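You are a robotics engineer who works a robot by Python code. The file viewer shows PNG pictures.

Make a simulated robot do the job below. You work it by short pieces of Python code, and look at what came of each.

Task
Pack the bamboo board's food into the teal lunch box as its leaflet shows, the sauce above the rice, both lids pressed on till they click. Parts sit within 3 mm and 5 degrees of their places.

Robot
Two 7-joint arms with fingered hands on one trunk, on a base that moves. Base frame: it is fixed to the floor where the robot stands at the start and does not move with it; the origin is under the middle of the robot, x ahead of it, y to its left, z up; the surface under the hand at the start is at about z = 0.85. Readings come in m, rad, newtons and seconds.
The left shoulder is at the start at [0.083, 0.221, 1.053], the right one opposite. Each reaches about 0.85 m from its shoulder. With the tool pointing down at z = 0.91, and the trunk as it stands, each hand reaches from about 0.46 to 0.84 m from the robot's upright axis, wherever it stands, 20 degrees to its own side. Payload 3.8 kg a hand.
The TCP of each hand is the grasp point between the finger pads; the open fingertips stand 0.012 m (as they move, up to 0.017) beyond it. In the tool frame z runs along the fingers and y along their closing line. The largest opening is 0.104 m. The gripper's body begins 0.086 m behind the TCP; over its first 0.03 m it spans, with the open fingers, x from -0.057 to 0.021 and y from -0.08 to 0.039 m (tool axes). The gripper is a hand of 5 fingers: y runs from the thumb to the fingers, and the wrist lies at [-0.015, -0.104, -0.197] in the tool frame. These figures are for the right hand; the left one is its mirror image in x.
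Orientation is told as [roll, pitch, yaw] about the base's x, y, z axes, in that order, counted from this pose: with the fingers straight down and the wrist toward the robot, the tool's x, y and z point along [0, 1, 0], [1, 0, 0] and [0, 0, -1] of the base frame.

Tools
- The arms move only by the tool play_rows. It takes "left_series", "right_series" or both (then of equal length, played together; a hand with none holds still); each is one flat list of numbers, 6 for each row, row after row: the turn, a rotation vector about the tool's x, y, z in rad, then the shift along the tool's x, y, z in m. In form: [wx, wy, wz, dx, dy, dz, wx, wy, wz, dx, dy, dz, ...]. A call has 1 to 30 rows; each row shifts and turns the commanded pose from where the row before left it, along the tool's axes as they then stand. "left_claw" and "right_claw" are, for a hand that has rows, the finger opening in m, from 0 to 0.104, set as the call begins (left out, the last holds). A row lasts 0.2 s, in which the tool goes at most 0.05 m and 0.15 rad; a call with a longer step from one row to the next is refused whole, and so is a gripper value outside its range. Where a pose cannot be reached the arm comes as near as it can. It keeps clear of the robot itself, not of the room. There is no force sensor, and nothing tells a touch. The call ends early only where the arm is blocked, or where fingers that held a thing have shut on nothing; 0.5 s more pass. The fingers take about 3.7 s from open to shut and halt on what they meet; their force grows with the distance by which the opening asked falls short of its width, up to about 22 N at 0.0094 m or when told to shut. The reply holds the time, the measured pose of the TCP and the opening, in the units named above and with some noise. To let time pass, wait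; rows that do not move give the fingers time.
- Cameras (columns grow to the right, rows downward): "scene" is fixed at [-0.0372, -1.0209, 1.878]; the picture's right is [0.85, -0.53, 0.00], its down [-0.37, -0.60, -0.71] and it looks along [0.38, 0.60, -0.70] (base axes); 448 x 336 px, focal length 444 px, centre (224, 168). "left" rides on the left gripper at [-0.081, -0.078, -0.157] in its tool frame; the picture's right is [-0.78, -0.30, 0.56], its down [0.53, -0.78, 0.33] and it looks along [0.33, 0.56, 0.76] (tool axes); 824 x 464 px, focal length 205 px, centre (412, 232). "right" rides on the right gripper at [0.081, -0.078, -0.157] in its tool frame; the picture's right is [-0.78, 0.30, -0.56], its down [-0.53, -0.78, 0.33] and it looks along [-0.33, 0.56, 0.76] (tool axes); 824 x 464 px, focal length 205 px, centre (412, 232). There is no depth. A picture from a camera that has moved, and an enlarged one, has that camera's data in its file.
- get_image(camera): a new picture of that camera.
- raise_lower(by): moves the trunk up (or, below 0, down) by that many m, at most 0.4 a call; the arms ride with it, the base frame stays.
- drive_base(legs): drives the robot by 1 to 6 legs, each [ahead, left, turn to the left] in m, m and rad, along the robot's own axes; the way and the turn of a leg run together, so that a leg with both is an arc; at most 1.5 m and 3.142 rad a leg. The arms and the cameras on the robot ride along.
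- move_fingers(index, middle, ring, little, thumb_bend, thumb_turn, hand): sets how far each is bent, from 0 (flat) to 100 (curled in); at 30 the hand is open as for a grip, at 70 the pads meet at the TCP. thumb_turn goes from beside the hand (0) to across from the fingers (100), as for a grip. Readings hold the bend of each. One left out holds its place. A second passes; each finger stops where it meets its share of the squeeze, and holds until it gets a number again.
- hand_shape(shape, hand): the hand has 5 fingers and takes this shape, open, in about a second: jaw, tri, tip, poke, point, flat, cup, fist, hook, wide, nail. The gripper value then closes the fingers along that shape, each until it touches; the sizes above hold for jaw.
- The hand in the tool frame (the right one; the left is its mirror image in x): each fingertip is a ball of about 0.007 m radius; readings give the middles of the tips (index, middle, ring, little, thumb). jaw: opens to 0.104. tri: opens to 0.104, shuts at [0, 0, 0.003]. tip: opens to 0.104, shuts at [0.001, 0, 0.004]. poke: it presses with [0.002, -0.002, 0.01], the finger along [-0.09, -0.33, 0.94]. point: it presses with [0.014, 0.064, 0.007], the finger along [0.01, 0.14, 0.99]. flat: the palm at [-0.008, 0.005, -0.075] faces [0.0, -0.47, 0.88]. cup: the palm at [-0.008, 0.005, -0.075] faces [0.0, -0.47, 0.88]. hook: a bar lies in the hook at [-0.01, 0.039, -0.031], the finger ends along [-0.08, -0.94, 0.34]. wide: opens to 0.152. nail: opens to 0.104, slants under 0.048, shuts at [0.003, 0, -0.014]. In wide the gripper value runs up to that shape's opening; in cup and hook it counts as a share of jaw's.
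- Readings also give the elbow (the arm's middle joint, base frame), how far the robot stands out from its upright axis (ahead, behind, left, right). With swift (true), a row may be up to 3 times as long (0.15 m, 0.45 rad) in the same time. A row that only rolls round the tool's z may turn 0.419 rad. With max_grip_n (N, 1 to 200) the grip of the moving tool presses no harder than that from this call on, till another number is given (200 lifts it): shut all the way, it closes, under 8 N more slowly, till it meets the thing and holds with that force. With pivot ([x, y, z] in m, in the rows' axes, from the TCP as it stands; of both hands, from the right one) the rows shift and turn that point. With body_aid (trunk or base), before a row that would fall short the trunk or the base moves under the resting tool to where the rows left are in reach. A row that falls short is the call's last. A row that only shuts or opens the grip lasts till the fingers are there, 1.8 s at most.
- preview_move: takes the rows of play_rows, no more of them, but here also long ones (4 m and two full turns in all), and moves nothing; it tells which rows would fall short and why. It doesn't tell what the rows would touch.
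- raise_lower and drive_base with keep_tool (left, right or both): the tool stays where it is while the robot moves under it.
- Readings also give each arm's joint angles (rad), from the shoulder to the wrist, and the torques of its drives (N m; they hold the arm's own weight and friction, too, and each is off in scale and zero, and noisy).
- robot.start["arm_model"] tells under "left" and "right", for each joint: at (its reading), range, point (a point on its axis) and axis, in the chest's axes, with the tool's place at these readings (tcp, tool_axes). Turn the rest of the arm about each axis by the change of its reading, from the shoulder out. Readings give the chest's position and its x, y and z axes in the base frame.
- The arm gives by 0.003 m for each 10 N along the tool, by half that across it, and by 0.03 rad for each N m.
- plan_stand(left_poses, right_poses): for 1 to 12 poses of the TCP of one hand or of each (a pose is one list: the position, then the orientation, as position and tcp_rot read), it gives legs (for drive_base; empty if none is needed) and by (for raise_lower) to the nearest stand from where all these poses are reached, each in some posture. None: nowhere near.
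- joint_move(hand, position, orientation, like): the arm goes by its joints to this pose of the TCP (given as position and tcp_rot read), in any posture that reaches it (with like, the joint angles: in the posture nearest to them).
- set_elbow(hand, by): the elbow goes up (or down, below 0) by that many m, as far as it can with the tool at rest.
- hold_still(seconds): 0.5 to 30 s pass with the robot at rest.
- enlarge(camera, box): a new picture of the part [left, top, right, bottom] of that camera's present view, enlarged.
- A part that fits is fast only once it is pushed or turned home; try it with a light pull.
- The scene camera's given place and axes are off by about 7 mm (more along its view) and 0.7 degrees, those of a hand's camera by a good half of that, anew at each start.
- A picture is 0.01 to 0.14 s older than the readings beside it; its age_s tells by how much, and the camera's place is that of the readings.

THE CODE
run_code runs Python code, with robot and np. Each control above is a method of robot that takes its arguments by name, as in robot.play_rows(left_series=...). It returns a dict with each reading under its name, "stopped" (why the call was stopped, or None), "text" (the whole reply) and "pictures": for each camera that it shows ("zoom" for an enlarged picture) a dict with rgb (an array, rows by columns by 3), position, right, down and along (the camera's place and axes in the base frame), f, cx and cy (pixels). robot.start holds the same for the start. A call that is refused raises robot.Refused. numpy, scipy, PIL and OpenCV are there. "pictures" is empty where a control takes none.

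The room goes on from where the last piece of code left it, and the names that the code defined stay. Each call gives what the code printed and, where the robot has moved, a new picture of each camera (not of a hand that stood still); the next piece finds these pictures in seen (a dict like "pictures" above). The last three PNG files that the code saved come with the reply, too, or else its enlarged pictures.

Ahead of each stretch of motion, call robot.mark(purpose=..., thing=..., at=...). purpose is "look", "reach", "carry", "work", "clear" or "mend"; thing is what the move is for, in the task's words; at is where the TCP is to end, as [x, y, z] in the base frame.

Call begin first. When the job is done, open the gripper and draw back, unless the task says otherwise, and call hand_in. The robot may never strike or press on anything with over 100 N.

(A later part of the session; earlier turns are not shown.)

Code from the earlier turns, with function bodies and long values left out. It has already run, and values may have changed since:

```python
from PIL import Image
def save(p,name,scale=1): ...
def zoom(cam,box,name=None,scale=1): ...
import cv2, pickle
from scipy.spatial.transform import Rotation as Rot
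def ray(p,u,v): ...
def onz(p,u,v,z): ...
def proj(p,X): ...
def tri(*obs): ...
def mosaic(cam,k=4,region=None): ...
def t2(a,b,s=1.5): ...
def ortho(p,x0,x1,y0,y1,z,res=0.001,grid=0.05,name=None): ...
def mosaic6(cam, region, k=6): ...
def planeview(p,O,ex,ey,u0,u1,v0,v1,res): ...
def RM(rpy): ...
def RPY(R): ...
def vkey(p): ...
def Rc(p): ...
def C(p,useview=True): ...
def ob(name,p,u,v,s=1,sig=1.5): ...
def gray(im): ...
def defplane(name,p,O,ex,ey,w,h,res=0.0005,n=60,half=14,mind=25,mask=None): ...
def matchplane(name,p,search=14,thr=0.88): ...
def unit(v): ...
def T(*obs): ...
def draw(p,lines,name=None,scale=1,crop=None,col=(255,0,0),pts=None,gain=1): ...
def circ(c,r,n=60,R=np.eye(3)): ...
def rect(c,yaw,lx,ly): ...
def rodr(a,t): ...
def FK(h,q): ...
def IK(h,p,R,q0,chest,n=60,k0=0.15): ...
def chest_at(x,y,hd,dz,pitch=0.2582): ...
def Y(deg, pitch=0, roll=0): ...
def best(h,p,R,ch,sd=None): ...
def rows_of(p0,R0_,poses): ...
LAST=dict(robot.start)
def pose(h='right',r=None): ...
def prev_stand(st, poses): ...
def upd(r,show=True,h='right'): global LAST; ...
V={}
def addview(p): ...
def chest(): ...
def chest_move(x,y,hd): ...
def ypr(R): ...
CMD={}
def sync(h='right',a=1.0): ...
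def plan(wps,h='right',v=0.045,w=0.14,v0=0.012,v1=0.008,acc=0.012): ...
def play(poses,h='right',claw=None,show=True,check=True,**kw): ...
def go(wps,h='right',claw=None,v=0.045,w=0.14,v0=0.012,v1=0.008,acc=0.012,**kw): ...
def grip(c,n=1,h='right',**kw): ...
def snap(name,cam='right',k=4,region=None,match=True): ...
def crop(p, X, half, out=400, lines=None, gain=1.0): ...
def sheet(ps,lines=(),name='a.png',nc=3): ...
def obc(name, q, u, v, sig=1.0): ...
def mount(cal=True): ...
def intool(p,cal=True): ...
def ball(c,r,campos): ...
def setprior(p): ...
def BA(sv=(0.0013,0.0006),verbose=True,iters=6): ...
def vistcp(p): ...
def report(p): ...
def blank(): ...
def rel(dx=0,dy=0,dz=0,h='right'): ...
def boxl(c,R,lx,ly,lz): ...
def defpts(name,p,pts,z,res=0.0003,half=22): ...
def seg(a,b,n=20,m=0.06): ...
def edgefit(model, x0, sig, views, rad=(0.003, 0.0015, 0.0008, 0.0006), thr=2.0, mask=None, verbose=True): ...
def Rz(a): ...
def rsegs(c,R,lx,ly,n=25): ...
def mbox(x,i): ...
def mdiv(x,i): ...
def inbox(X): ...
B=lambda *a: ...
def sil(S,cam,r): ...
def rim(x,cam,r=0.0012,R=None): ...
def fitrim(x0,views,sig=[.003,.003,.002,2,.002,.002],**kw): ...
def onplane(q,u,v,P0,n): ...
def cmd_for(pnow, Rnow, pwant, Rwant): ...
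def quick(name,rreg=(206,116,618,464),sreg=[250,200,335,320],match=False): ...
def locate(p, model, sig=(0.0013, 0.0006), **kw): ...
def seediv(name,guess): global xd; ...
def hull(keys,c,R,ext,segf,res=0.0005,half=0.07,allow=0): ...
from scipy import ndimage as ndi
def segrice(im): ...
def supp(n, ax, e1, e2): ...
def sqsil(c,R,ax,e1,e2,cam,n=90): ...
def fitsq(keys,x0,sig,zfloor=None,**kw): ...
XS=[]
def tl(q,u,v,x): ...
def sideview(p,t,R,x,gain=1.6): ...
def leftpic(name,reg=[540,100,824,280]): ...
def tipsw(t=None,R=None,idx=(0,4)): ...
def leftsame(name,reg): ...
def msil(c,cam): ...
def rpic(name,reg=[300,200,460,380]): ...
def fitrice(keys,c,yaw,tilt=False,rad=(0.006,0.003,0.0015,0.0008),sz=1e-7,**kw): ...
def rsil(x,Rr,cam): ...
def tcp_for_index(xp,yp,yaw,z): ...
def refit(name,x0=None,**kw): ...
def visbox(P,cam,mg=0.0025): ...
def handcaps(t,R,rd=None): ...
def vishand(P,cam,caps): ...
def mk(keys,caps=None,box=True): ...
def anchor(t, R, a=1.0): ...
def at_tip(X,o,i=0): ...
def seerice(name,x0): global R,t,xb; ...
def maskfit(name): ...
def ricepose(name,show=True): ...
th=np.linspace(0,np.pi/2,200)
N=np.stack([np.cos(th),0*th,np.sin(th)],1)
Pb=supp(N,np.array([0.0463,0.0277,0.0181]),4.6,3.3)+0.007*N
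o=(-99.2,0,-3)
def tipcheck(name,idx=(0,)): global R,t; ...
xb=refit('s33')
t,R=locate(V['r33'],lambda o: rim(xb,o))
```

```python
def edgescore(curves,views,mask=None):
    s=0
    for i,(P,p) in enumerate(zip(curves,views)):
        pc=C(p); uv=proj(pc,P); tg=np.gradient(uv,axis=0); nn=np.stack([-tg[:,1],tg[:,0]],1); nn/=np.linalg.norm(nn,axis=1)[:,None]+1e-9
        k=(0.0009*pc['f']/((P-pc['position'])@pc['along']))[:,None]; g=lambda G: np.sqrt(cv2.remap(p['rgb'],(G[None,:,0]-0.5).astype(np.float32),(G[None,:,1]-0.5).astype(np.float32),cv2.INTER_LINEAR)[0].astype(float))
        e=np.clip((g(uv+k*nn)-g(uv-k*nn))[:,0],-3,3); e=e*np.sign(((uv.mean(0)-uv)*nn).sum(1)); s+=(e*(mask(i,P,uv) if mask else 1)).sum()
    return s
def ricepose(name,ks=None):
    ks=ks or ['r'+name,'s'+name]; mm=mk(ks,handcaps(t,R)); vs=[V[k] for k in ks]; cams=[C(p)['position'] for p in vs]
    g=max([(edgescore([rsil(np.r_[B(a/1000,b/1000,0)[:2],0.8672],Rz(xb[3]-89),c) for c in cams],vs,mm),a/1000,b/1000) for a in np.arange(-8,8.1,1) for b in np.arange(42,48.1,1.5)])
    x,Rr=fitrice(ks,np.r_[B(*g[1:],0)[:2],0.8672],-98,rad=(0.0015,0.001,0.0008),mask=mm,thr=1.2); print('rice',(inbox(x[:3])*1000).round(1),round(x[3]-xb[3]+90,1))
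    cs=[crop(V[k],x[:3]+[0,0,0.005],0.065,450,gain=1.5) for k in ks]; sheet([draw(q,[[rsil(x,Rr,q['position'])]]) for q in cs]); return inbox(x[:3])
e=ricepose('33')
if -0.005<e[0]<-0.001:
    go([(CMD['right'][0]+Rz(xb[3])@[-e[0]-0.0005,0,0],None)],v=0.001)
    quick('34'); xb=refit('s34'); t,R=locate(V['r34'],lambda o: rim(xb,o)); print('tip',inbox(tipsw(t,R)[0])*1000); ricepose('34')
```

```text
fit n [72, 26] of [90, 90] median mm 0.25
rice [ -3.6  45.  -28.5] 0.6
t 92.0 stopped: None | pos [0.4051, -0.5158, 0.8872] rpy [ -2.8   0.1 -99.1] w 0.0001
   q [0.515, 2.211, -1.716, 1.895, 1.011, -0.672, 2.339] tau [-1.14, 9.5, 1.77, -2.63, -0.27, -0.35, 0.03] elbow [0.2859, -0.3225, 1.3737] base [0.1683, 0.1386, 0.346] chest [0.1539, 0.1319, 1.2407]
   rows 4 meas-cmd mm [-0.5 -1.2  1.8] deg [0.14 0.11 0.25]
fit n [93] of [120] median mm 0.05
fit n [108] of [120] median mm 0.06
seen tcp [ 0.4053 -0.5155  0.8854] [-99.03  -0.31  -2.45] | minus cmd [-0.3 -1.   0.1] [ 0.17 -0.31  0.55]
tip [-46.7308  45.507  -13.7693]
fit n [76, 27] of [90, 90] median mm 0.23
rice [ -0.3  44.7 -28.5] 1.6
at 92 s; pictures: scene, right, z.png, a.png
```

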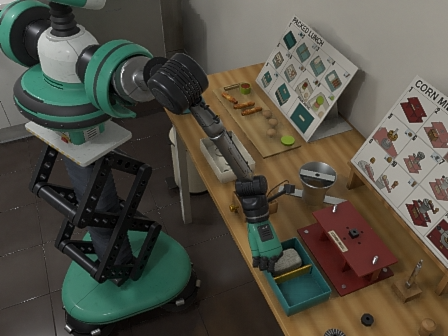

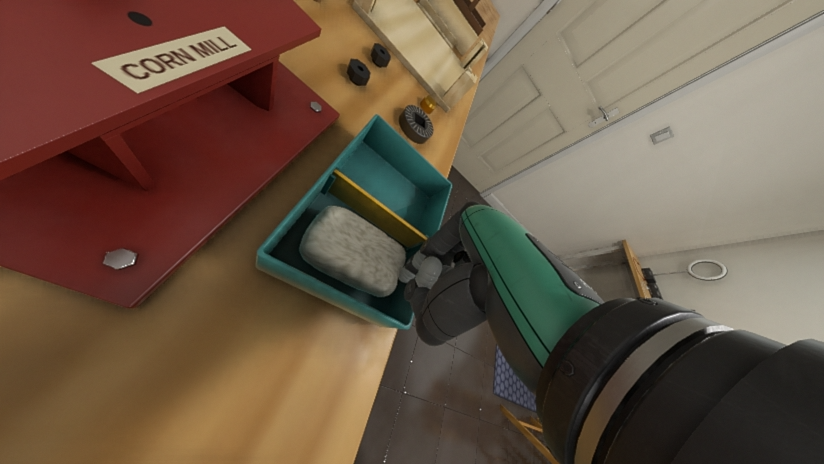

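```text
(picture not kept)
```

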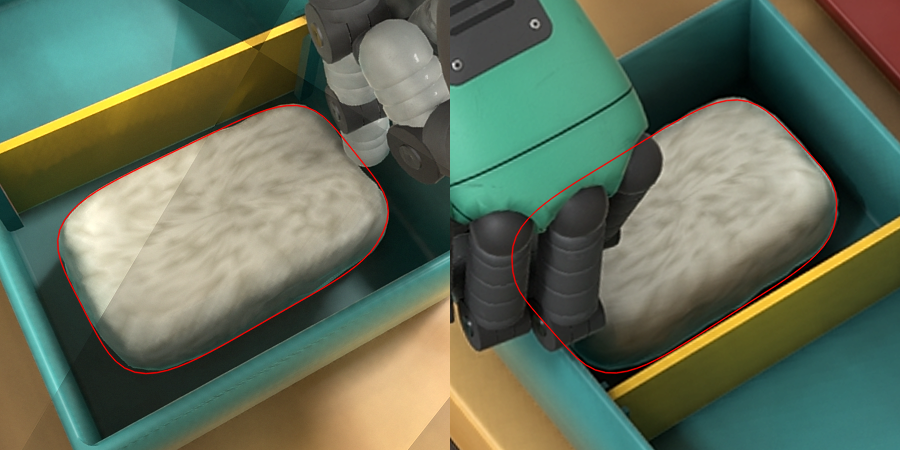

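```python
robot.mark(purpose='clear',thing='rice',at=[0.44,-0.5,0.96])
go([(rel(-0.001,0,0.012),None),(rel(0.005,0.003,0.045),(-97,0,-1)),([0.44,-0.495,0.965],-90)],v0=0.005)
robot.mark(purpose='reach',thing='sausage',at=[0.757,0.071,0.872])
upd(robot.hand_shape(shape='tip',hand='right'),False)
BACK=[([0.56,-0.41,0.995],-65),([0.665,-0.2,1.0],-15)]
s=XS[0]
go(BACK+[([0.735,-0.01,0.965],50),([s[0],s[1],0.897],s[3]+90)],claw=0.03)
print(LAST['right_fingertips'],LAST['right_bend'])
snap('r35',region=(0,116,824,464)); leftsame('l35',[580,130,770,250]); BA(verbose=False); t,R=report(V['r35'])
SA=np.array([0.0436,0.0098,0.008])
def ssil(c,Rs,cam): return sqsil(c[:3],Rs,SA,3.2,2.6,cam)
cs=[crop(V[k],s[:3]+[0,0,0.015],0.06,500,gain=1.3) for k in ['r35','l35']]; tp=tipsw(t,R)
print([(Rz(s[3]).T@(a-s[:3])*1000).round(1) for a in tp])
sheet([draw(q,[[ssil(s,Rz(s[3]),q['position'])],[circ([a[0],a[1],0.869],0.007) for a in tp]]) for q in cs])
```

```text
t 93.6 stopped: None | pos [0.44, -0.4961, 0.9663] rpy [  0.1   0.  -90. ] w 0.0001
   q [0.48, 2.452, -1.569, 2.051, 1.094, -0.621, 2.14] tau [-0.83, 8.84, 1.9, -3.1, -0.26, -0.21, -0.01] elbow [0.2563, -0.2863, 1.4266] base [0.1682, 0.1385, 0.346] chest [0.1538, 0.1318, 1.2407]
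   rows 5 meas-cmd mm [ 0.  -1.1  1.3] deg [-0.01  0.    0.11]
t 100.5 stopped: None | pos [0.7562, 0.0701, 0.8981] rpy [-0.2  0.1 83. ] w 0.0302
   q [0.789, 0.888, -0.749, 1.401, 1.56, -1.154, -0.906] tau [17.28, 3.79, 6.37, 1.6, 0.58, 0.45, -0.02] elbow [0.4811, -0.2145, 1.1066] base [0.1682, 0.1386, 0.346] chest [0.1539, 0.1328, 1.2418]
   rows 25 meas-cmd mm [-1.  -0.9  1.1] deg [-0.03  0.11 -0.17]
[[0.0003, 0.0218, 0.0045], [-0.009, -0.0035, -0.0468], [-0.025, -0.0075, -0.0557], [-0.0372, -0.0073, -0.0623], [0.0, -0.0241, 0.0033]] [58.0, 93.0, 95.0, 96.0, 58.0, 100.0]
r35 {'L': 31, 'G': 4, 'C': 0, 'M': 0, 'D': 0, 'B': 0}
seen tcp [0.7568 0.0704 0.8976] [83.04  0.19 -0.19] | minus cmd [-0.4 -0.6  0.6] [ 0.05  0.19 -0.19]
[array([-0.7, 21.2, 24.1]), array([ -0.3, -24.7,  25.5])]
at 100 s; pictures: scene, right, a.png
```

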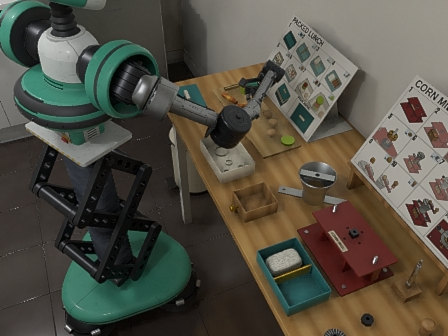

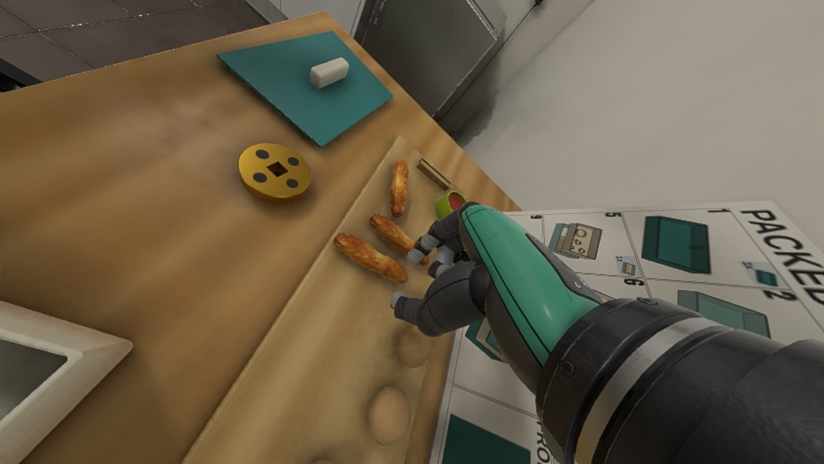

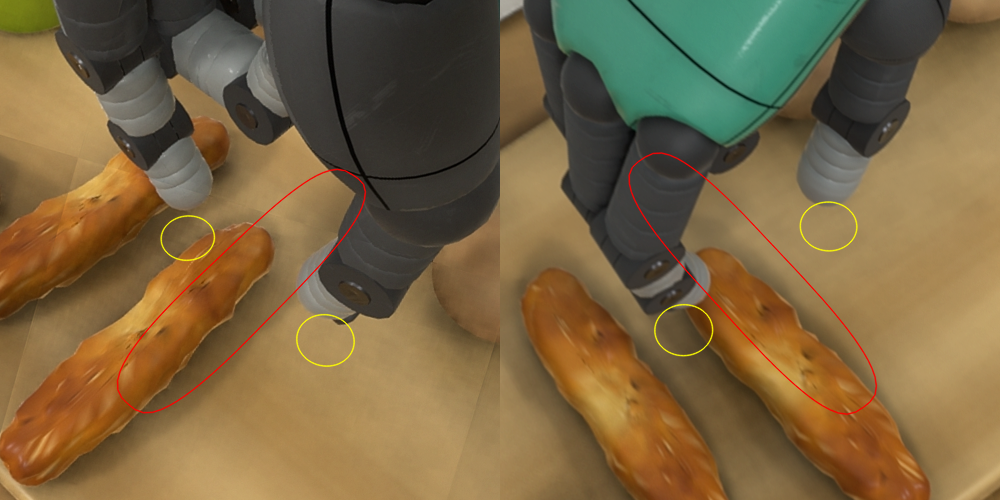

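```python
def fitsaus(keys,c,yaw,z=None,rad=(0.004,0.002,0.0015,0.001),tilt=False,**kw):
    vs=[V[k] for k in keys]; cams=[C(p)['position'] for p in vs]
    RR=lambda x: Rz(x[3])@Rot.from_euler('y',x[4]*tilt,degrees=True).as_matrix()
    x=edgefit(lambda x,i:[ssil([x[0],x[1],x[2] if z is None else z],RR(x),cams[i])],np.r_[c,yaw,0],[.004,.004,.002,6,6],vs,rad=rad,**kw)
    if z is not None: x[2]=z
    return x,RR(x)
ims=[ortho(C(V[k]),0.67,0.83,0.02,0.25,0.869,res=0.0005,grid=0.02) for k in ['r14','r16','r21','r35','l35','l14']]; sheet(ims)
```

```text
at 100 s; pictures: a.png
```

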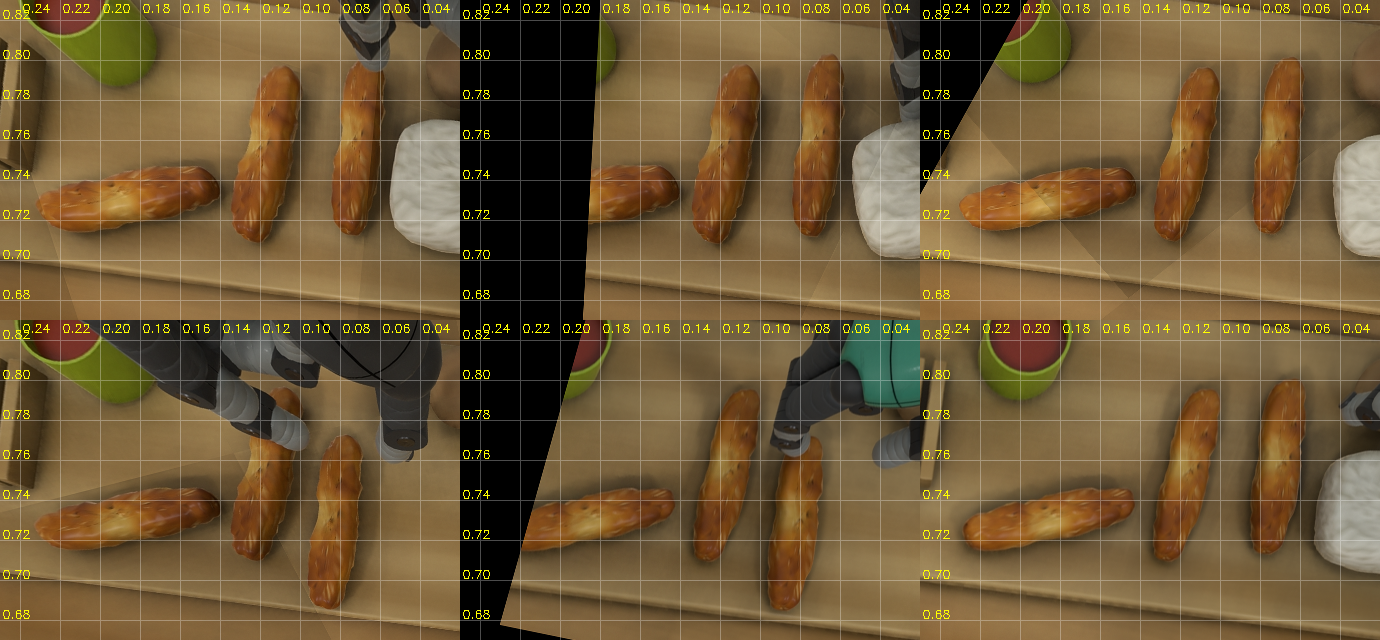

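```python
import glob,os
fs=sorted(glob.glob('*_scene.png'),key=os.path.getmtime); print(len(fs),fs[-14:])
ims=[np.array(Image.open(f).convert('RGB').crop((215,80,285,135)).resize((280,220),Image.BICUBIC)) for f in fs[-10:]]
if ims: sheet(ims,nc=5)
s1,Rs1=fitsaus(['r35','l35'],[0.729,0.082,0.869],-7); print(s1)
s2,Rs2=fitsaus(['r35','l35','r21','r14','r4','s0','l3'],XS[1][:3],XS[1][3]); print(s2)
s3,Rs3=fitsaus(['r35','l14','r21','r14','r4','s0','l3','r5'],XS[2][:3],XS[2][3]); print(s3)
```

```text
0 []
fit n [86, 76] of [90, 90] median mm 0.27
[ 0.7291  0.0828  0.8684 -7.0499  0.    ]
fit n [77, 81, 86, 84, 88, 72, 79] of [90, 90, 90, 90, 90, 90, 90] median mm 0.34
[  0.7532   0.1169   0.8686 -13.1013   0.    ]
fit n [87, 86, 81, 86, 83, 83, 81, 89] of [90, 90, 90, 90, 90, 90, 90, 90] median mm 0.35
[  0.7313   0.186    0.8676 -78.6048   0.    ]
at 100 s; pictures: none, as the robot has not moved
```

```python
anchor(t,R,0.7)
g=s1[:3]+Rs1@[0,-0.0022,0]
robot.mark(purpose='reach',thing='sausage',at=[g[0],g[1],0.872])
go([([g[0]+0.004,g[1]-0.002,0.895],83),([g[0],g[1],0.887],83),([g[0],g[1],0.8725],83)],v=0.008,v0=0.004,v1=0.003,acc=0.003,claw=0.026)
print(LAST['right_fingertips'])
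snap('r36',region=(0,116,824,464)); BA(verbose=False); t,R=report(V['r36']); leftsame('l36',[600,150,737,228])
tp=tipsw(t,R); print([(Rs1.T@(a-s1[:3])*1000).round(1) for a in tp])
cs=[crop(V[k],s1[:3]+[0,0,0.01],0.05,500,gain=1.3) for k in ['r36','l36']]
sheet([draw(q,[[ssil(s1,Rs1,q['position'])]]) for q in cs])
```

```text
t 102.7 stopped: None | pos [0.7292, 0.0803, 0.8726] rpy [-0.1  0.1 83. ] w 0.026
   q [0.7, 0.911, -0.757, 1.499, 1.532, -1.075, -0.859] tau [16.62, 3.83, 5.93, 1.66, 0.48, 0.47, 0.01] elbow [0.4666, -0.219, 1.0962] base [0.1682, 0.1386, 0.346] chest [0.1539, 0.1327, 1.2418]
   rows 8 meas-cmd mm [ 0.4 -0.3  0.1] deg [-0.04  0.06 -0.06]
[[0.0013, 0.0197, 0.0036], [-0.009, -0.0035, -0.0468], [-0.0251, -0.0065, -0.0554], [-0.0356, -0.0076, -0.0633], [0.0001, -0.0202, 0.0032]]
r36 {'L': 24, 'G': 4, 'C': 0, 'M': 0, 'D': 0, 'B': 0}
seen tcp [0.7292 0.0806 0.8723] [83.    0.02 -0.06] | minus cmd [ 0.4  0.  -0.2] [-0.    0.02 -0.06]
[array([-1. , 17.6,  0.4]), array([  0.3, -22.3,   0.8])]
at 103 s; pictures: scene, right, a.png
```

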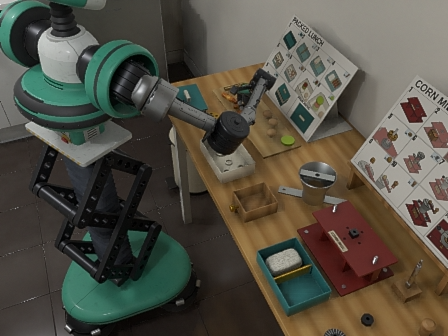

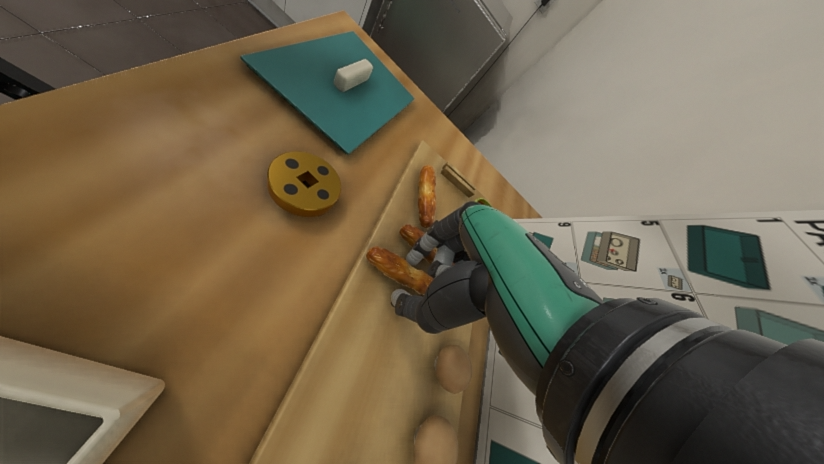

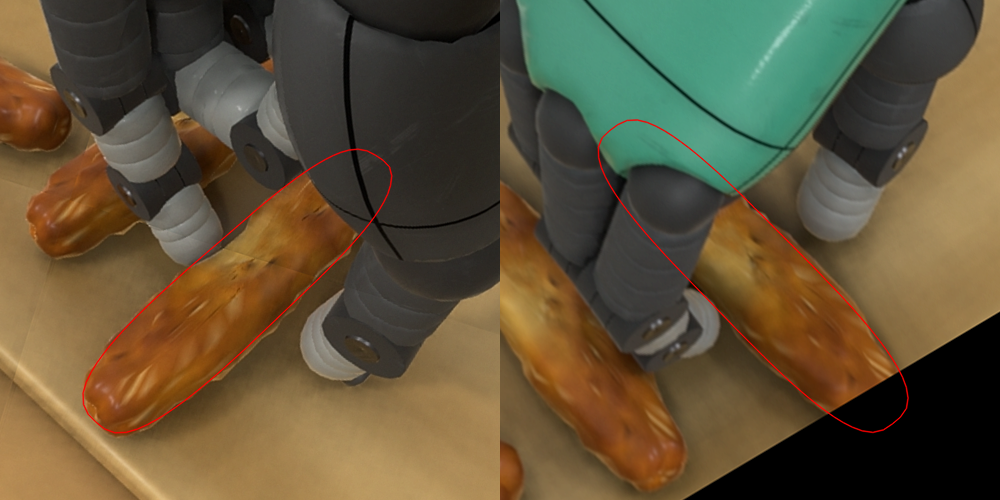

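```python
play([(rel(0,0.001,-0.001),CMD['right'][1])]*6,claw=0.0,max_grip_n=5,check=False); print(LAST['right_fingertips'],LAST['right_bend'])
rpic('r37',[340,225,477,302])
robot.mark(purpose='carry',thing='sausage',at=list(B(0,-0.044,-0.031)))
go([(rel(0,0,0.012),None)],v=0.004,v0=0.002,acc=0.003); print(LAST['right_fingertips'],LAST['right_bend'])
t,R=rpic('r38',[340,225,477,302]); leftsame('l38',[600,160,737,238])
ims=[V[k]['rgb'][:460,100:620].copy() for k in ['r37','r38']]
for im in ims: im[::50]=[255,0,0]; im[:,::50]=[255,0,0]
sheet(ims+[draw(crop(V['l38'],t,0.05,460,gain=1.3),[[ssil(t-[0,0,0.003],Rs1,C(V['l38'])['position'])]])])
```

```text
t 104.4 stopped: None | pos [0.7285, 0.0804, 0.8728] rpy [-0.1  0.1 83. ] w 0.0145
   q [0.7, 0.911, -0.757, 1.501, 1.529, -1.073, -0.855] tau [15.31, 3.59, 5.31, 1.69, 0.47, 0.5, -0.01] elbow [0.4666, -0.219, 1.0962] base [0.1683, 0.1386, 0.346] chest [0.1536, 0.1325, 1.2418]
   rows 6 meas-cmd mm [-0.3 -1.2  1.3] deg [-0.04  0.11 -0.06]
[[0.0002, 0.015, 0.0037], [-0.0088, -0.0034, -0.0545], [-0.025, -0.0079, -0.0614], [-0.0352, -0.0085, -0.0673], [-0.0001, -0.0146, 0.0032]] [63.0, 97.0, 100.0, 100.0, 65.0, 100.0]
seen tcp [0.7285 0.0805 0.8723] [82.96  0.08 -0.05] | minus cmd [-0.3 -1.1  0.8] [-0.04  0.08 -0.05]
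t 105.7 stopped: None | pos [0.7298, 0.0816, 0.8819] rpy [-0.1  0.1 83. ] w 0.0143
   q [0.709, 0.92, -0.75, 1.517, 1.532, -1.091, -0.841] tau [17.68, 4.27, 6.26, 1.65, 0.56, 0.42, 0.02] elbow [0.4698, -0.2248, 1.0977] base [0.1682, 0.1386, 0.346] chest [0.154, 0.1327, 1.2418]
   rows 4 meas-cmd mm [ 1.  -0.  -1.6] deg [-0.04  0.06 -0.06]
[[0.0002, 0.015, 0.0037], [-0.0076, -0.0032, -0.0573], [-0.025, -0.0064, -0.0638], [-0.0369, -0.0056, -0.0694], [-0.0001, -0.0146, 0.0032]] [63.0, 100.0, 100.0, 100.0, 65.0, 100.0]
seen tcp [0.7296 0.0813 0.8822] [82.95  0.05 -0.06] | minus cmd [ 0.8 -0.3 -1.3] [-0.05  0.05 -0.06]
at 106 s; pictures: scene, right, a.png
```

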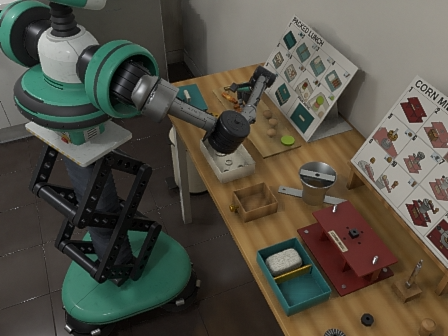

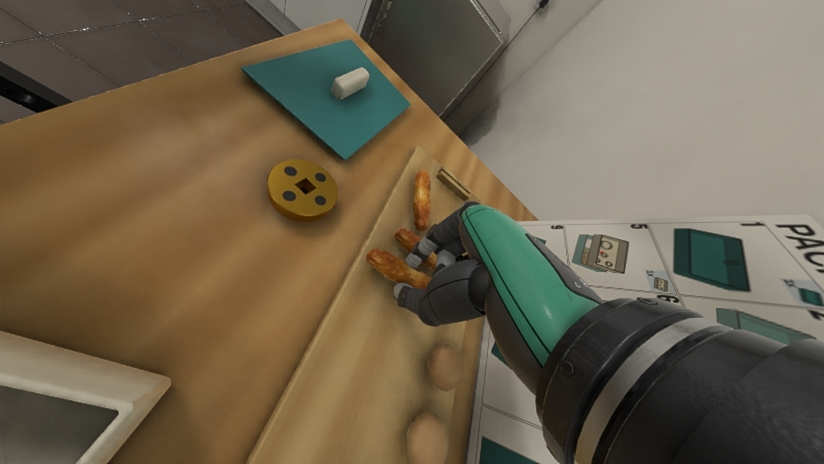

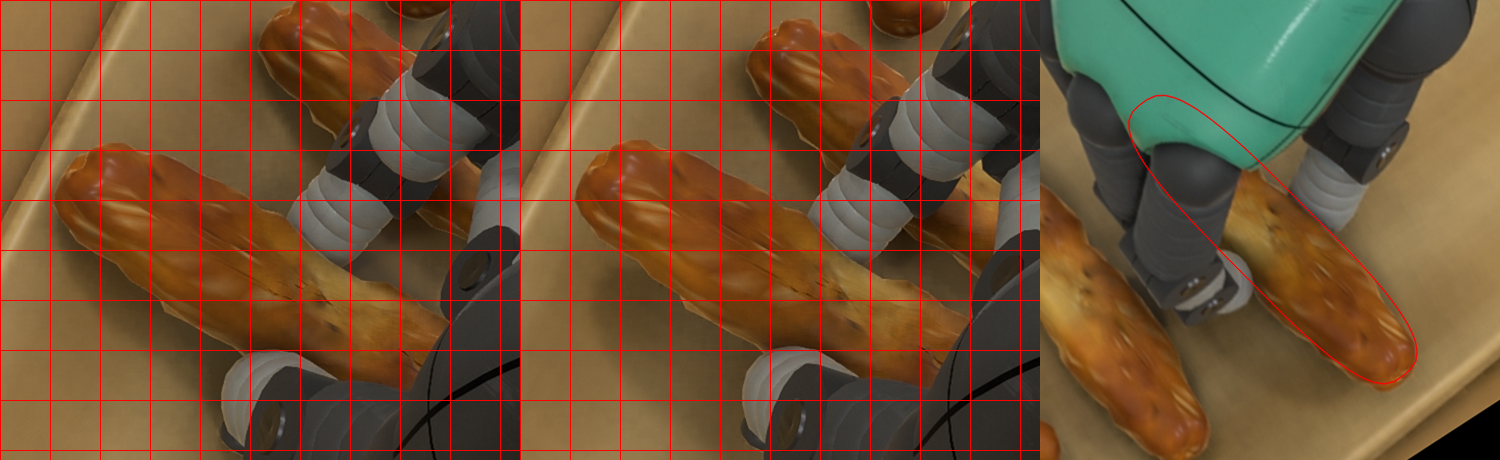

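```python
t36,R36=vistcp(V['r36'])
for n,a,b in [('DIP',(126,194),(163,349)),('PIP',(78,105),(157,327)),('IP',(362,347),(404,156))]:
    X,e=tri((cs[0],*a),(cs[1],*b)); print(n,(R36.T@(X-t36)*1000).round(1),e)
def carry(first,end,oend,**kw):
    a=dict(v=0.04,w=0.12,v0=0.008,v1=0.005,acc=0.006); a.update(kw)
    return go(first+[([0.665,-0.2,1.0],-15 if first[-1][1]>25 else -30),([0.56,-0.41,0.995],-65),(end,oend)],**a)
carry([(rel(0,-0.003,0.04),82),([0.72,0.0,0.98],55)],B(0,-0.043,0.03),-99.2)
print(LAST['right_fingertips'],LAST['right_bend'])
def seebox(name):
    global xb,t,R
    quick(name); xb=refit('s'+name,verbose=False); print(xb[:4]); t,R=locate(V['r'+name],lambda o: rim(xb,o),verbose=False); print('tips',[(inbox(a)*1000).round(1) for a in tipsw(t,R)])
def seesaus(name,c,yaw=None,z=None,tilt=False,rad=(0.003,0.002,0.0015,0.001),half=0.07,ks=None):
    ks=ks or ['r'+name,'s'+name]; x,Rs=fitsaus(ks,c,xb[3] if yaw is None else yaw,z=z,tilt=tilt,rad=rad,mask=mk(ks,handcaps(t,R)))
    print('sausage',(inbox(x[:3])*1000).round(1),'yaw',round(x[3]-xb[3],1),'tilt',round(x[4],1))
    sheet([draw(q,[[ssil(x,Rs,q['position'])]]) for q in [crop(V[k],x[:3]+[0,0,0.01],half,500,gain=1.4) for k in ks]]); return x,Rs
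seebox('39'); x,Rs=seesaus('39',t+R@[0,0,0.004],tilt=True)
```

```text
DIP [ 7.  30.1 -7.6] [0.0008, 0.0008]
PIP [ 11.5  35.2 -32.7] [0.0, 0.0]
IP [  8.6 -31.3 -16.5] [0.0002, 0.0002]
t 112.3 stopped: None | pos [0.4727, -0.5604, 0.9503] rpy [  0.1   0.1 -91.6] w 0.0144
   q [0.696, 2.267, -1.616, 1.728, 1.222, -0.716, 1.862] tau [-2.25, 9.7, 3.84, -2.84, -0.45, -0.2, 0.05] elbow [0.2568, -0.3219, 1.3698] base [0.1682, 0.1385, 0.346] chest [0.1538, 0.1326, 1.2418]
t 113.4 stopped: None | pos [0.4399, -0.612, 0.926] rpy [  0.1   0.  -99.2] w 0.0146
   q [0.724, 2.173, -1.744, 1.52, 1.339, -0.66, 1.82] tau [-2.34, 9.58, 2.75, -3.64, -0.46, -0.01, 0.07] elbow [0.2693, -0.3315, 1.3486] base [0.1683, 0.1386, 0.346] chest [0.1538, 0.1323, 1.2418]
   rows 34 meas-cmd mm [ 0.6 -1.2  0.3] deg [-0.04  0.    0.11]
[[0.0002, 0.015, 0.0037], [-0.0076, -0.0032, -0.0573], [-0.0252, -0.0049, -0.0642], [-0.0369, -0.0056, -0.0694], [0.0, -0.0149, 0.0029]] [63.0, 100.0, 100.0, 100.0, 65.0, 100.0]
[ 0.4463 -0.5684  0.8957 -9.2323]
seen tcp [ 0.4412 -0.612   0.9268] [-99.17   0.06   0.12] | minus cmd [ 1.9 -1.3  1.1] [0.03 0.06 0.12]
tips [array([  2.3, -58.9,  27.4]), array([  2. , -29. ,  28.2])]
fit n [43, 16] of [90, 90] median mm 0.18
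sausage [  1.1 -45.   25.9] yaw 0.2 tilt 0.3
at 113 s; pictures: scene, right, z.png, a.png
```

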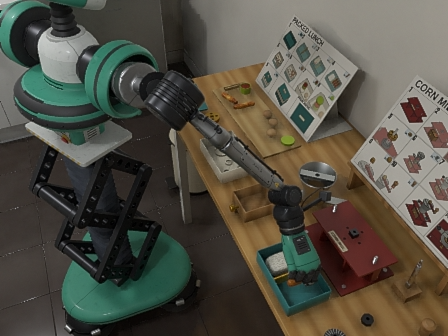

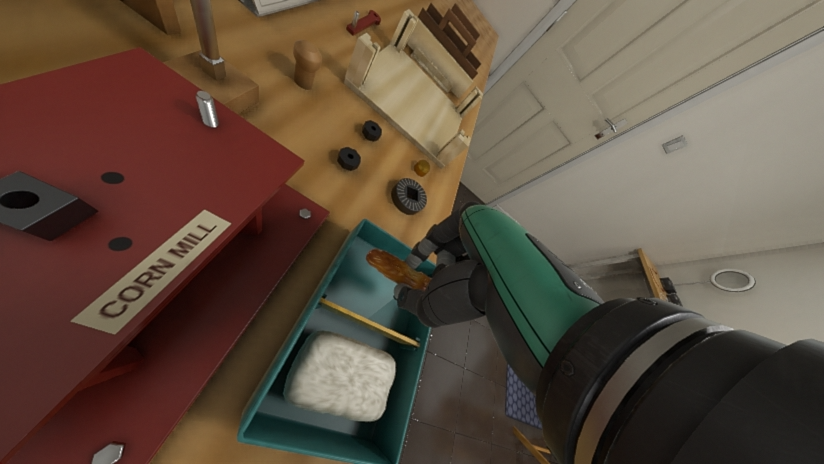

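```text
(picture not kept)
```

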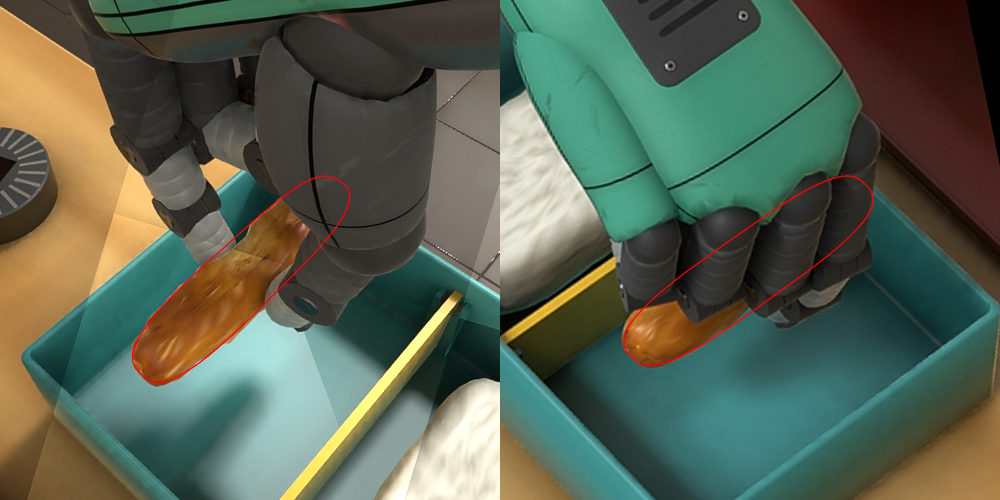

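```python
def bmove(dx=0,dy=0,dz=0): return CMD['right'][0]+Rz(xb[3])@[dx,dy,dz]
dz=-0.0305-inbox(t)[2]
go([(bmove(-0.001,0.0008,-0.02),None),(bmove(-0.001,0.0008,dz),None)],v=0.012,v1=0.002,acc=0.003)
seebox('40'); x,Rs=seesaus('40',B(0,-0.044,-0.035),tilt=True)
```

```text
t 115.3 stopped: None | pos [0.4395, -0.6111, 0.8659] rpy [  0.2  -0.1 -99.2] w 0.0147
   q [0.733, 2.016, -1.862, 1.429, 1.251, -0.574, 1.979] tau [-1.77, 8.53, 1.5, -2.88, -0.19, -0.09, -0.02] elbow [0.2953, -0.3448, 1.31] base [0.1682, 0.1386, 0.346] chest [0.1536, 0.1332, 1.2419]
   rows 7 meas-cmd mm [ 1.  -1.3  1.8] deg [-0.04 -0.11  0.23]
[ 0.4462 -0.5684  0.8957 -9.1727]
seen tcp [ 0.4405 -0.6108  0.867 ] [-99.2   -0.13   0.26] | minus cmd [ 2.1 -1.   2.9] [ 0.   -0.13  0.26]
tips [array([  1.4, -57.7, -32.4]), array([  1.2, -27.8, -31.6])]
fit n [44, 11] of [90, 90] median mm 0.15
sausage [  0.8 -43.6 -34. ] yaw 1.2 tilt -1.4
at 115 s; pictures: scene, right, z.png, a.png
```

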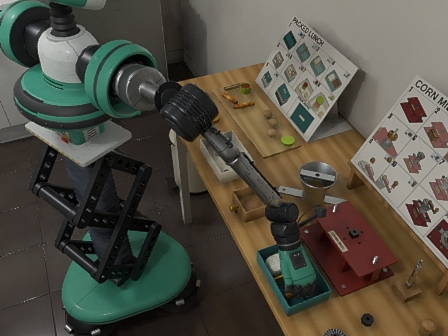

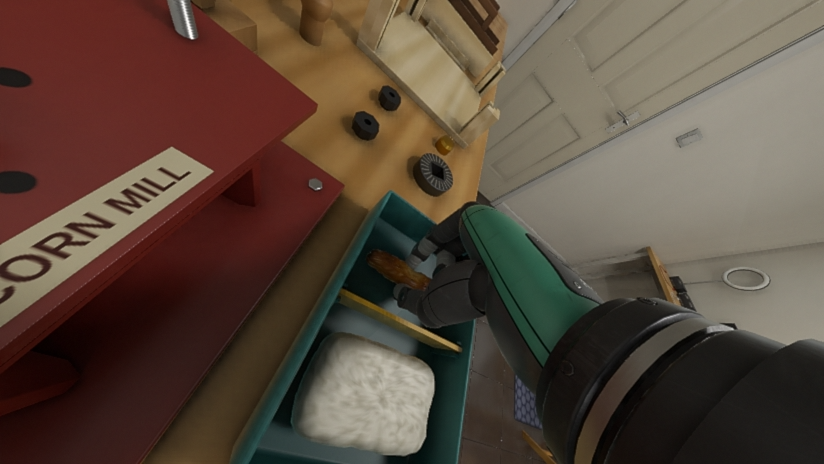

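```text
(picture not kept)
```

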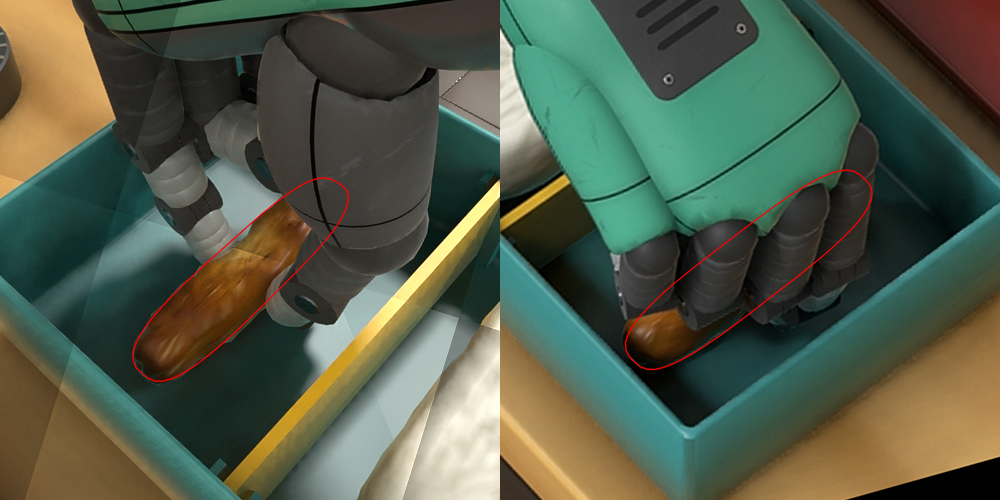

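```python
robot.mark(purpose='clear',thing='sausage',at=list(B(0,-0.04,0.025)))
play([(bmove(-0.0003,0,0.001),CMD['right'][1])]*3,claw=0.022,max_grip_n=200,check=False)
go([(bmove(0,0,0.028),None)],v=0.012,v0=0.003,v1=0.012,acc=0.004,show=False)
CMD['right']=(CMD['right'][0]+[0.0018,-0.0011,0.001],CMD['right'][1])
robot.mark(purpose='work',thing='sausage',at=list(B(0,-0.054,-0.029)))
oP=(-9.2,0,-11)
go([(B(0,-0.042,0.022),-95),(B(0,-0.03,0.03),(-50,0,-6)),(B(0,-0.02,0.02),(-11,0,-11)),(B(0,-0.02,-0.003),oP)],claw=0.042,v=0.025,w=0.14,v0=0.012,v1=0.005,acc=0.006)
print(LAST['right_fingertips'],LAST['right_bend'])
seebox('41'); x,Rs=seesaus('41',B(0,-0.044,-0.034))
```

```text
t 116.4 stopped: None | pos [0.4394, -0.6114, 0.8657] rpy [  0.2  -0.1 -99.2] w 0.0229
   q [0.733, 2.016, -1.862, 1.428, 1.253, -0.572, 1.976] tau [-1.78, 8.82, 1.73, -2.91, -0.16, -0.1, -0.05] elbow [0.2953, -0.3448, 1.31] base [0.1682, 0.1385, 0.346] chest [0.1537, 0.1328, 1.2418]
   rows 3 meas-cmd mm [ 1.2 -1.6  0.6] deg [-0.04 -0.11  0.23]
t 121.2 stopped: None | pos [0.4415, -0.5861, 0.8924] rpy [-11.1  -0.1  -9.3] w 0.0415
   q [0.789, 2.145, -2.089, 1.393, 0.845, 0.442, 0.949] tau [-4.95, 9.96, 1.86, -3.55, 0.36, 0.28, -0.02] elbow [0.2605, -0.3389, 1.3291] base [0.1682, 0.1386, 0.346] chest [0.1537, 0.1326, 1.2422]
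   rows 15 meas-cmd mm [-1.5  2.1 -0.3] deg [-0.14 -0.11 -0.12]
[[0.0003, 0.0279, 0.0044], [-0.0083, -0.0028, -0.0467], [-0.0249, -0.0074, -0.0552], [-0.0355, -0.0079, -0.0626], [0.0002, -0.029, 0.0026]] [53.0, 93.0, 95.0, 96.0, 54.0, 100.0]
[ 0.4463 -0.5683  0.8957 -9.2302]
seen tcp [ 0.4415 -0.5858  0.8926] [ -9.48  -0.01 -10.97] | minus cmd [-1.5  2.4 -0.1] [-0.28 -0.01  0.03]
tips [array([ 26. , -18.7,  -7.5]), array([-30.9, -18.2,  -5.7])]
fit n [47, 75] of [90, 90] median mm 0.32
sausage [  1.  -43.4 -35. ] yaw -0.6 tilt 0.0
at 121 s; pictures: scene, right, z.png, a.png
```

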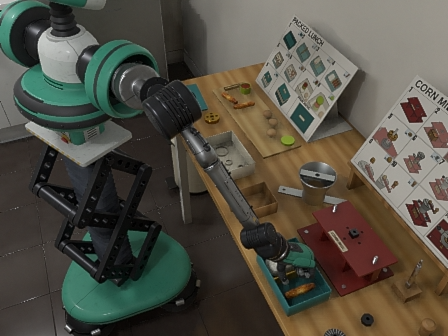

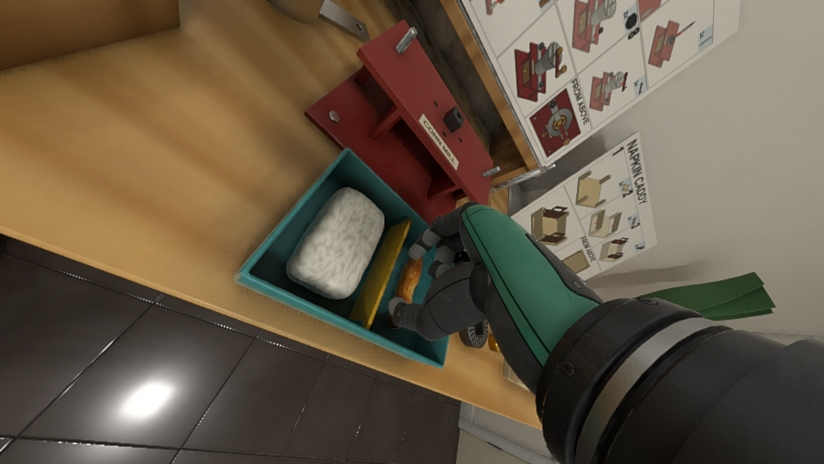

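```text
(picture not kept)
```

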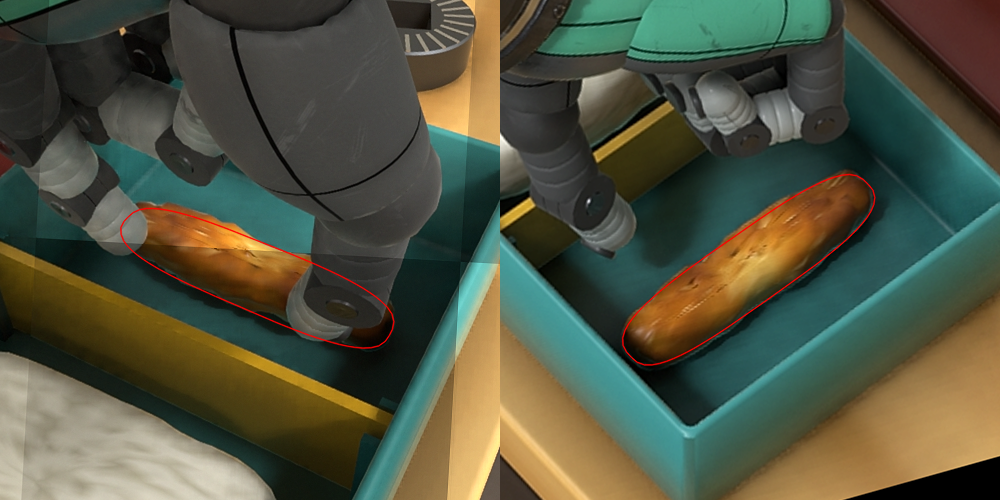

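```python
anchor(t,R); oP=(-9.2,0,-11)
go([(B(0.0005,-0.0205,-0.02),oP),(B(0.0005,-0.023,-0.0275),oP),(B(0.0003,-0.03,-0.028),oP),(B(-0.0003,-0.049,-0.028),oP)],v=0.005,v0=0.004,v1=0.0015,acc=0.002)
seebox('42'); x,Rs=seesaus('42',B(0,-0.066,-0.035),z=0.8607)
```

```text
t 123.7 stopped: None | pos [0.4379, -0.6192, 0.8681] rpy [-11.   -0.1  -9.3] w 0.0415
   q [0.878, 1.998, -2.258, 1.164, 0.883, 0.552, 0.986] tau [-3.68, 9.24, 0.9, -4.12, 0.49, 0.3, 0.04] elbow [0.2791, -0.3508, 1.2942] base [0.1682, 0.1386, 0.346] chest [0.1538, 0.1324, 1.2422]
   rows 11 meas-cmd mm [-0.2 -2.6  0.4] deg [-0.14 -0.11 -0.  ]
[ 0.4462 -0.5682  0.8957 -9.1488]
seen tcp [ 0.4386 -0.6178  0.8679] [ -9.39  -0.13 -10.87] | minus cmd [ 0.5 -1.1  0.2] [-0.19 -0.13  0.13]
tips [array([ 28.3, -50.8, -32.1]), array([-28.6, -50.3, -30.4])]
fit n [14, 16] of [90, 90] median mm 0.17
sausage [  1.2 -68.1 -35. ] yaw -3.0 tilt 0.0
at 124 s; pictures: scene, right, z.png, a.png
```

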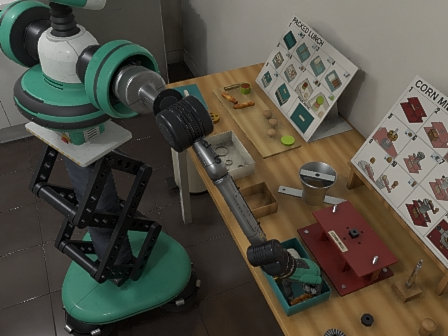

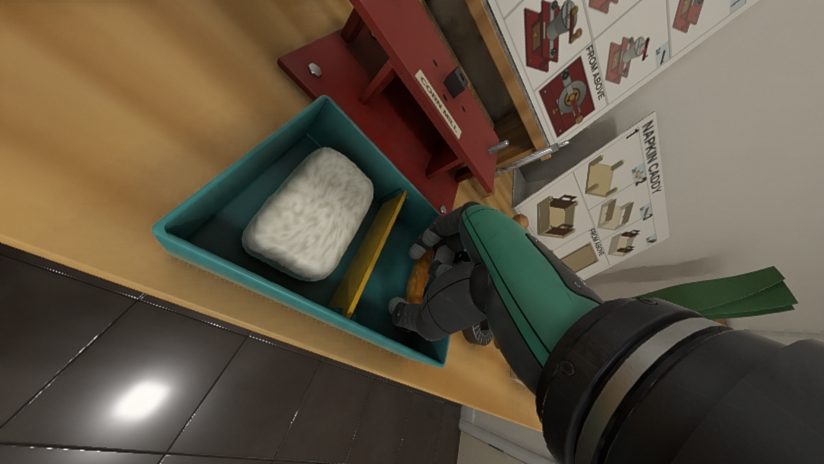

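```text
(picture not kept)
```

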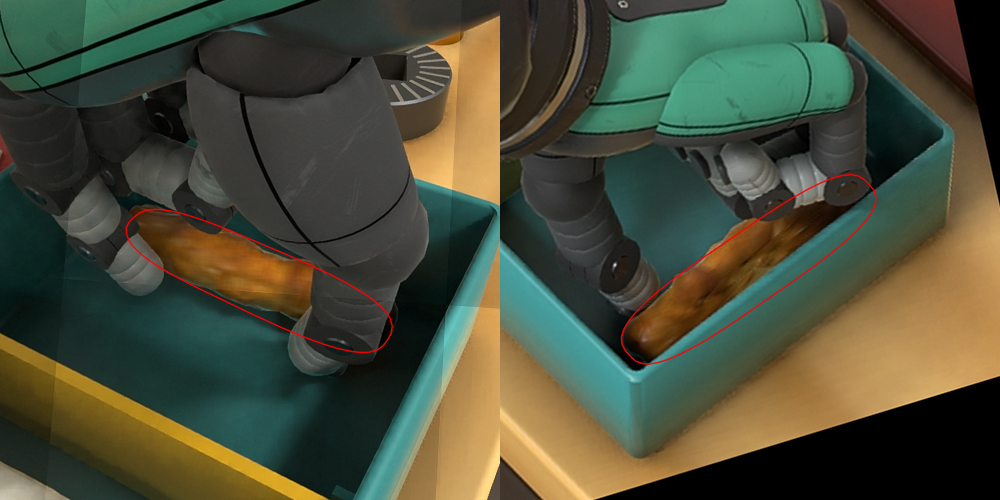

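```python
cs=[crop(V[k],B(0,y,-0.034),0.05,520,gain=2.0) for k,y in [('r41',-0.0434),('r42',-0.068),('s41',-0.0434),('s42',-0.068)]]
sheet([c['rgb'][90:430] for c in cs],nc=2)
```

```text
at 124 s; pictures: a.png
```

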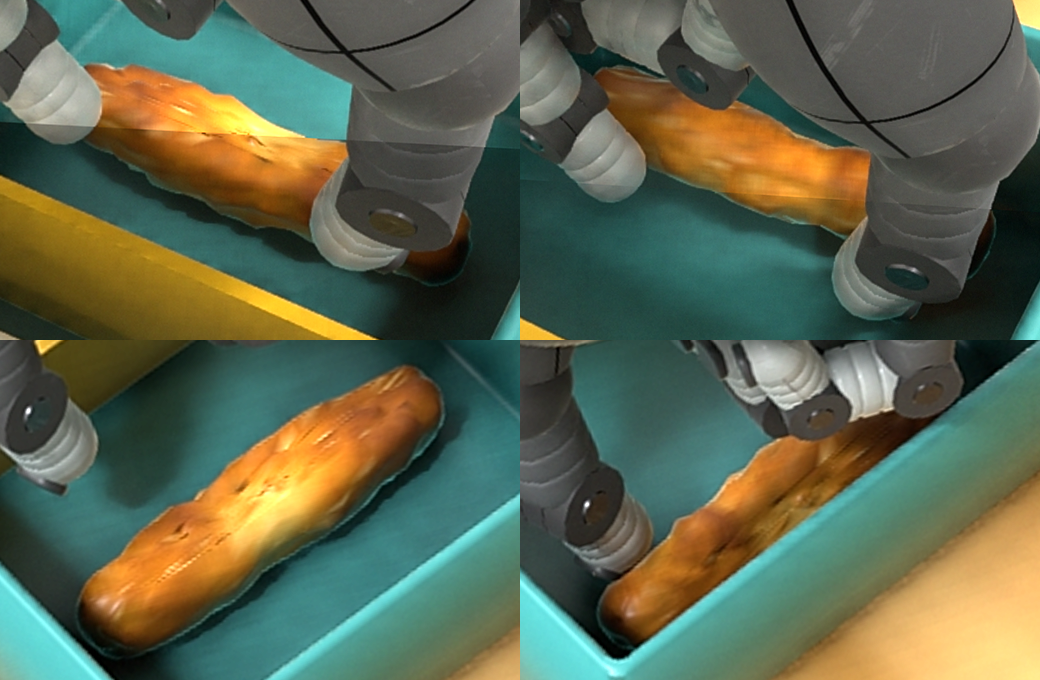

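```python
go([(bmove(0,0.005,-0.001),None)],v=0.002)
seebox('43')
cs=[crop(V[k],B(0,y,-0.034),0.05,520,gain=2.0) for k,y in [('r42',-0.068),('r43',-0.068),('s42',-0.068),('s43',-0.068)]]
sheet([c['rgb'][90:430] for c in cs],nc=2)
```

```text
t 124.6 stopped: None | pos [0.44, -0.6142, 0.8674] rpy [-11.1  -0.1  -9.3] w 0.0415
   q [0.878, 2.011, -2.243, 1.194, 0.885, 0.531, 0.97] tau [-4.64, 8.89, 1.38, -3.86, 0.39, 0.23, 0.03] elbow [0.2767, -0.3486, 1.2963] base [0.1682, 0.1386, 0.346] chest [0.1537, 0.1325, 1.2422]
   rows 3 meas-cmd mm [ 1.1 -2.5  0.7] deg [-0.14 -0.11 -0.12]
[ 0.4462 -0.5682  0.8957 -9.1639]
seen tcp [ 0.4395 -0.6133  0.867 ] [ -9.46  -0.17 -10.98] | minus cmd [ 0.6 -1.6  0.3] [-0.26 -0.17  0.02]
tips [array([ 28.5, -46.3, -33. ]), array([-28.4, -45.7, -31.4])]
at 125 s; pictures: scene, right, z.png, a.png
```

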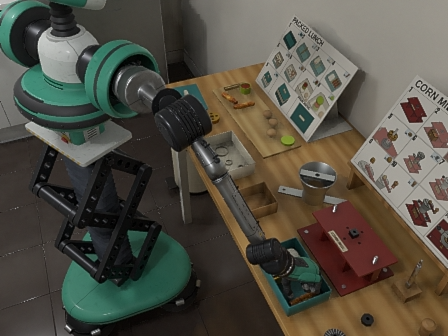

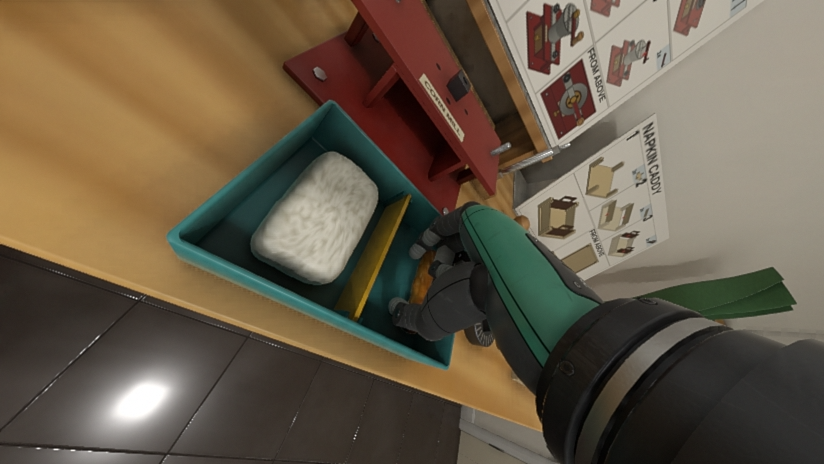

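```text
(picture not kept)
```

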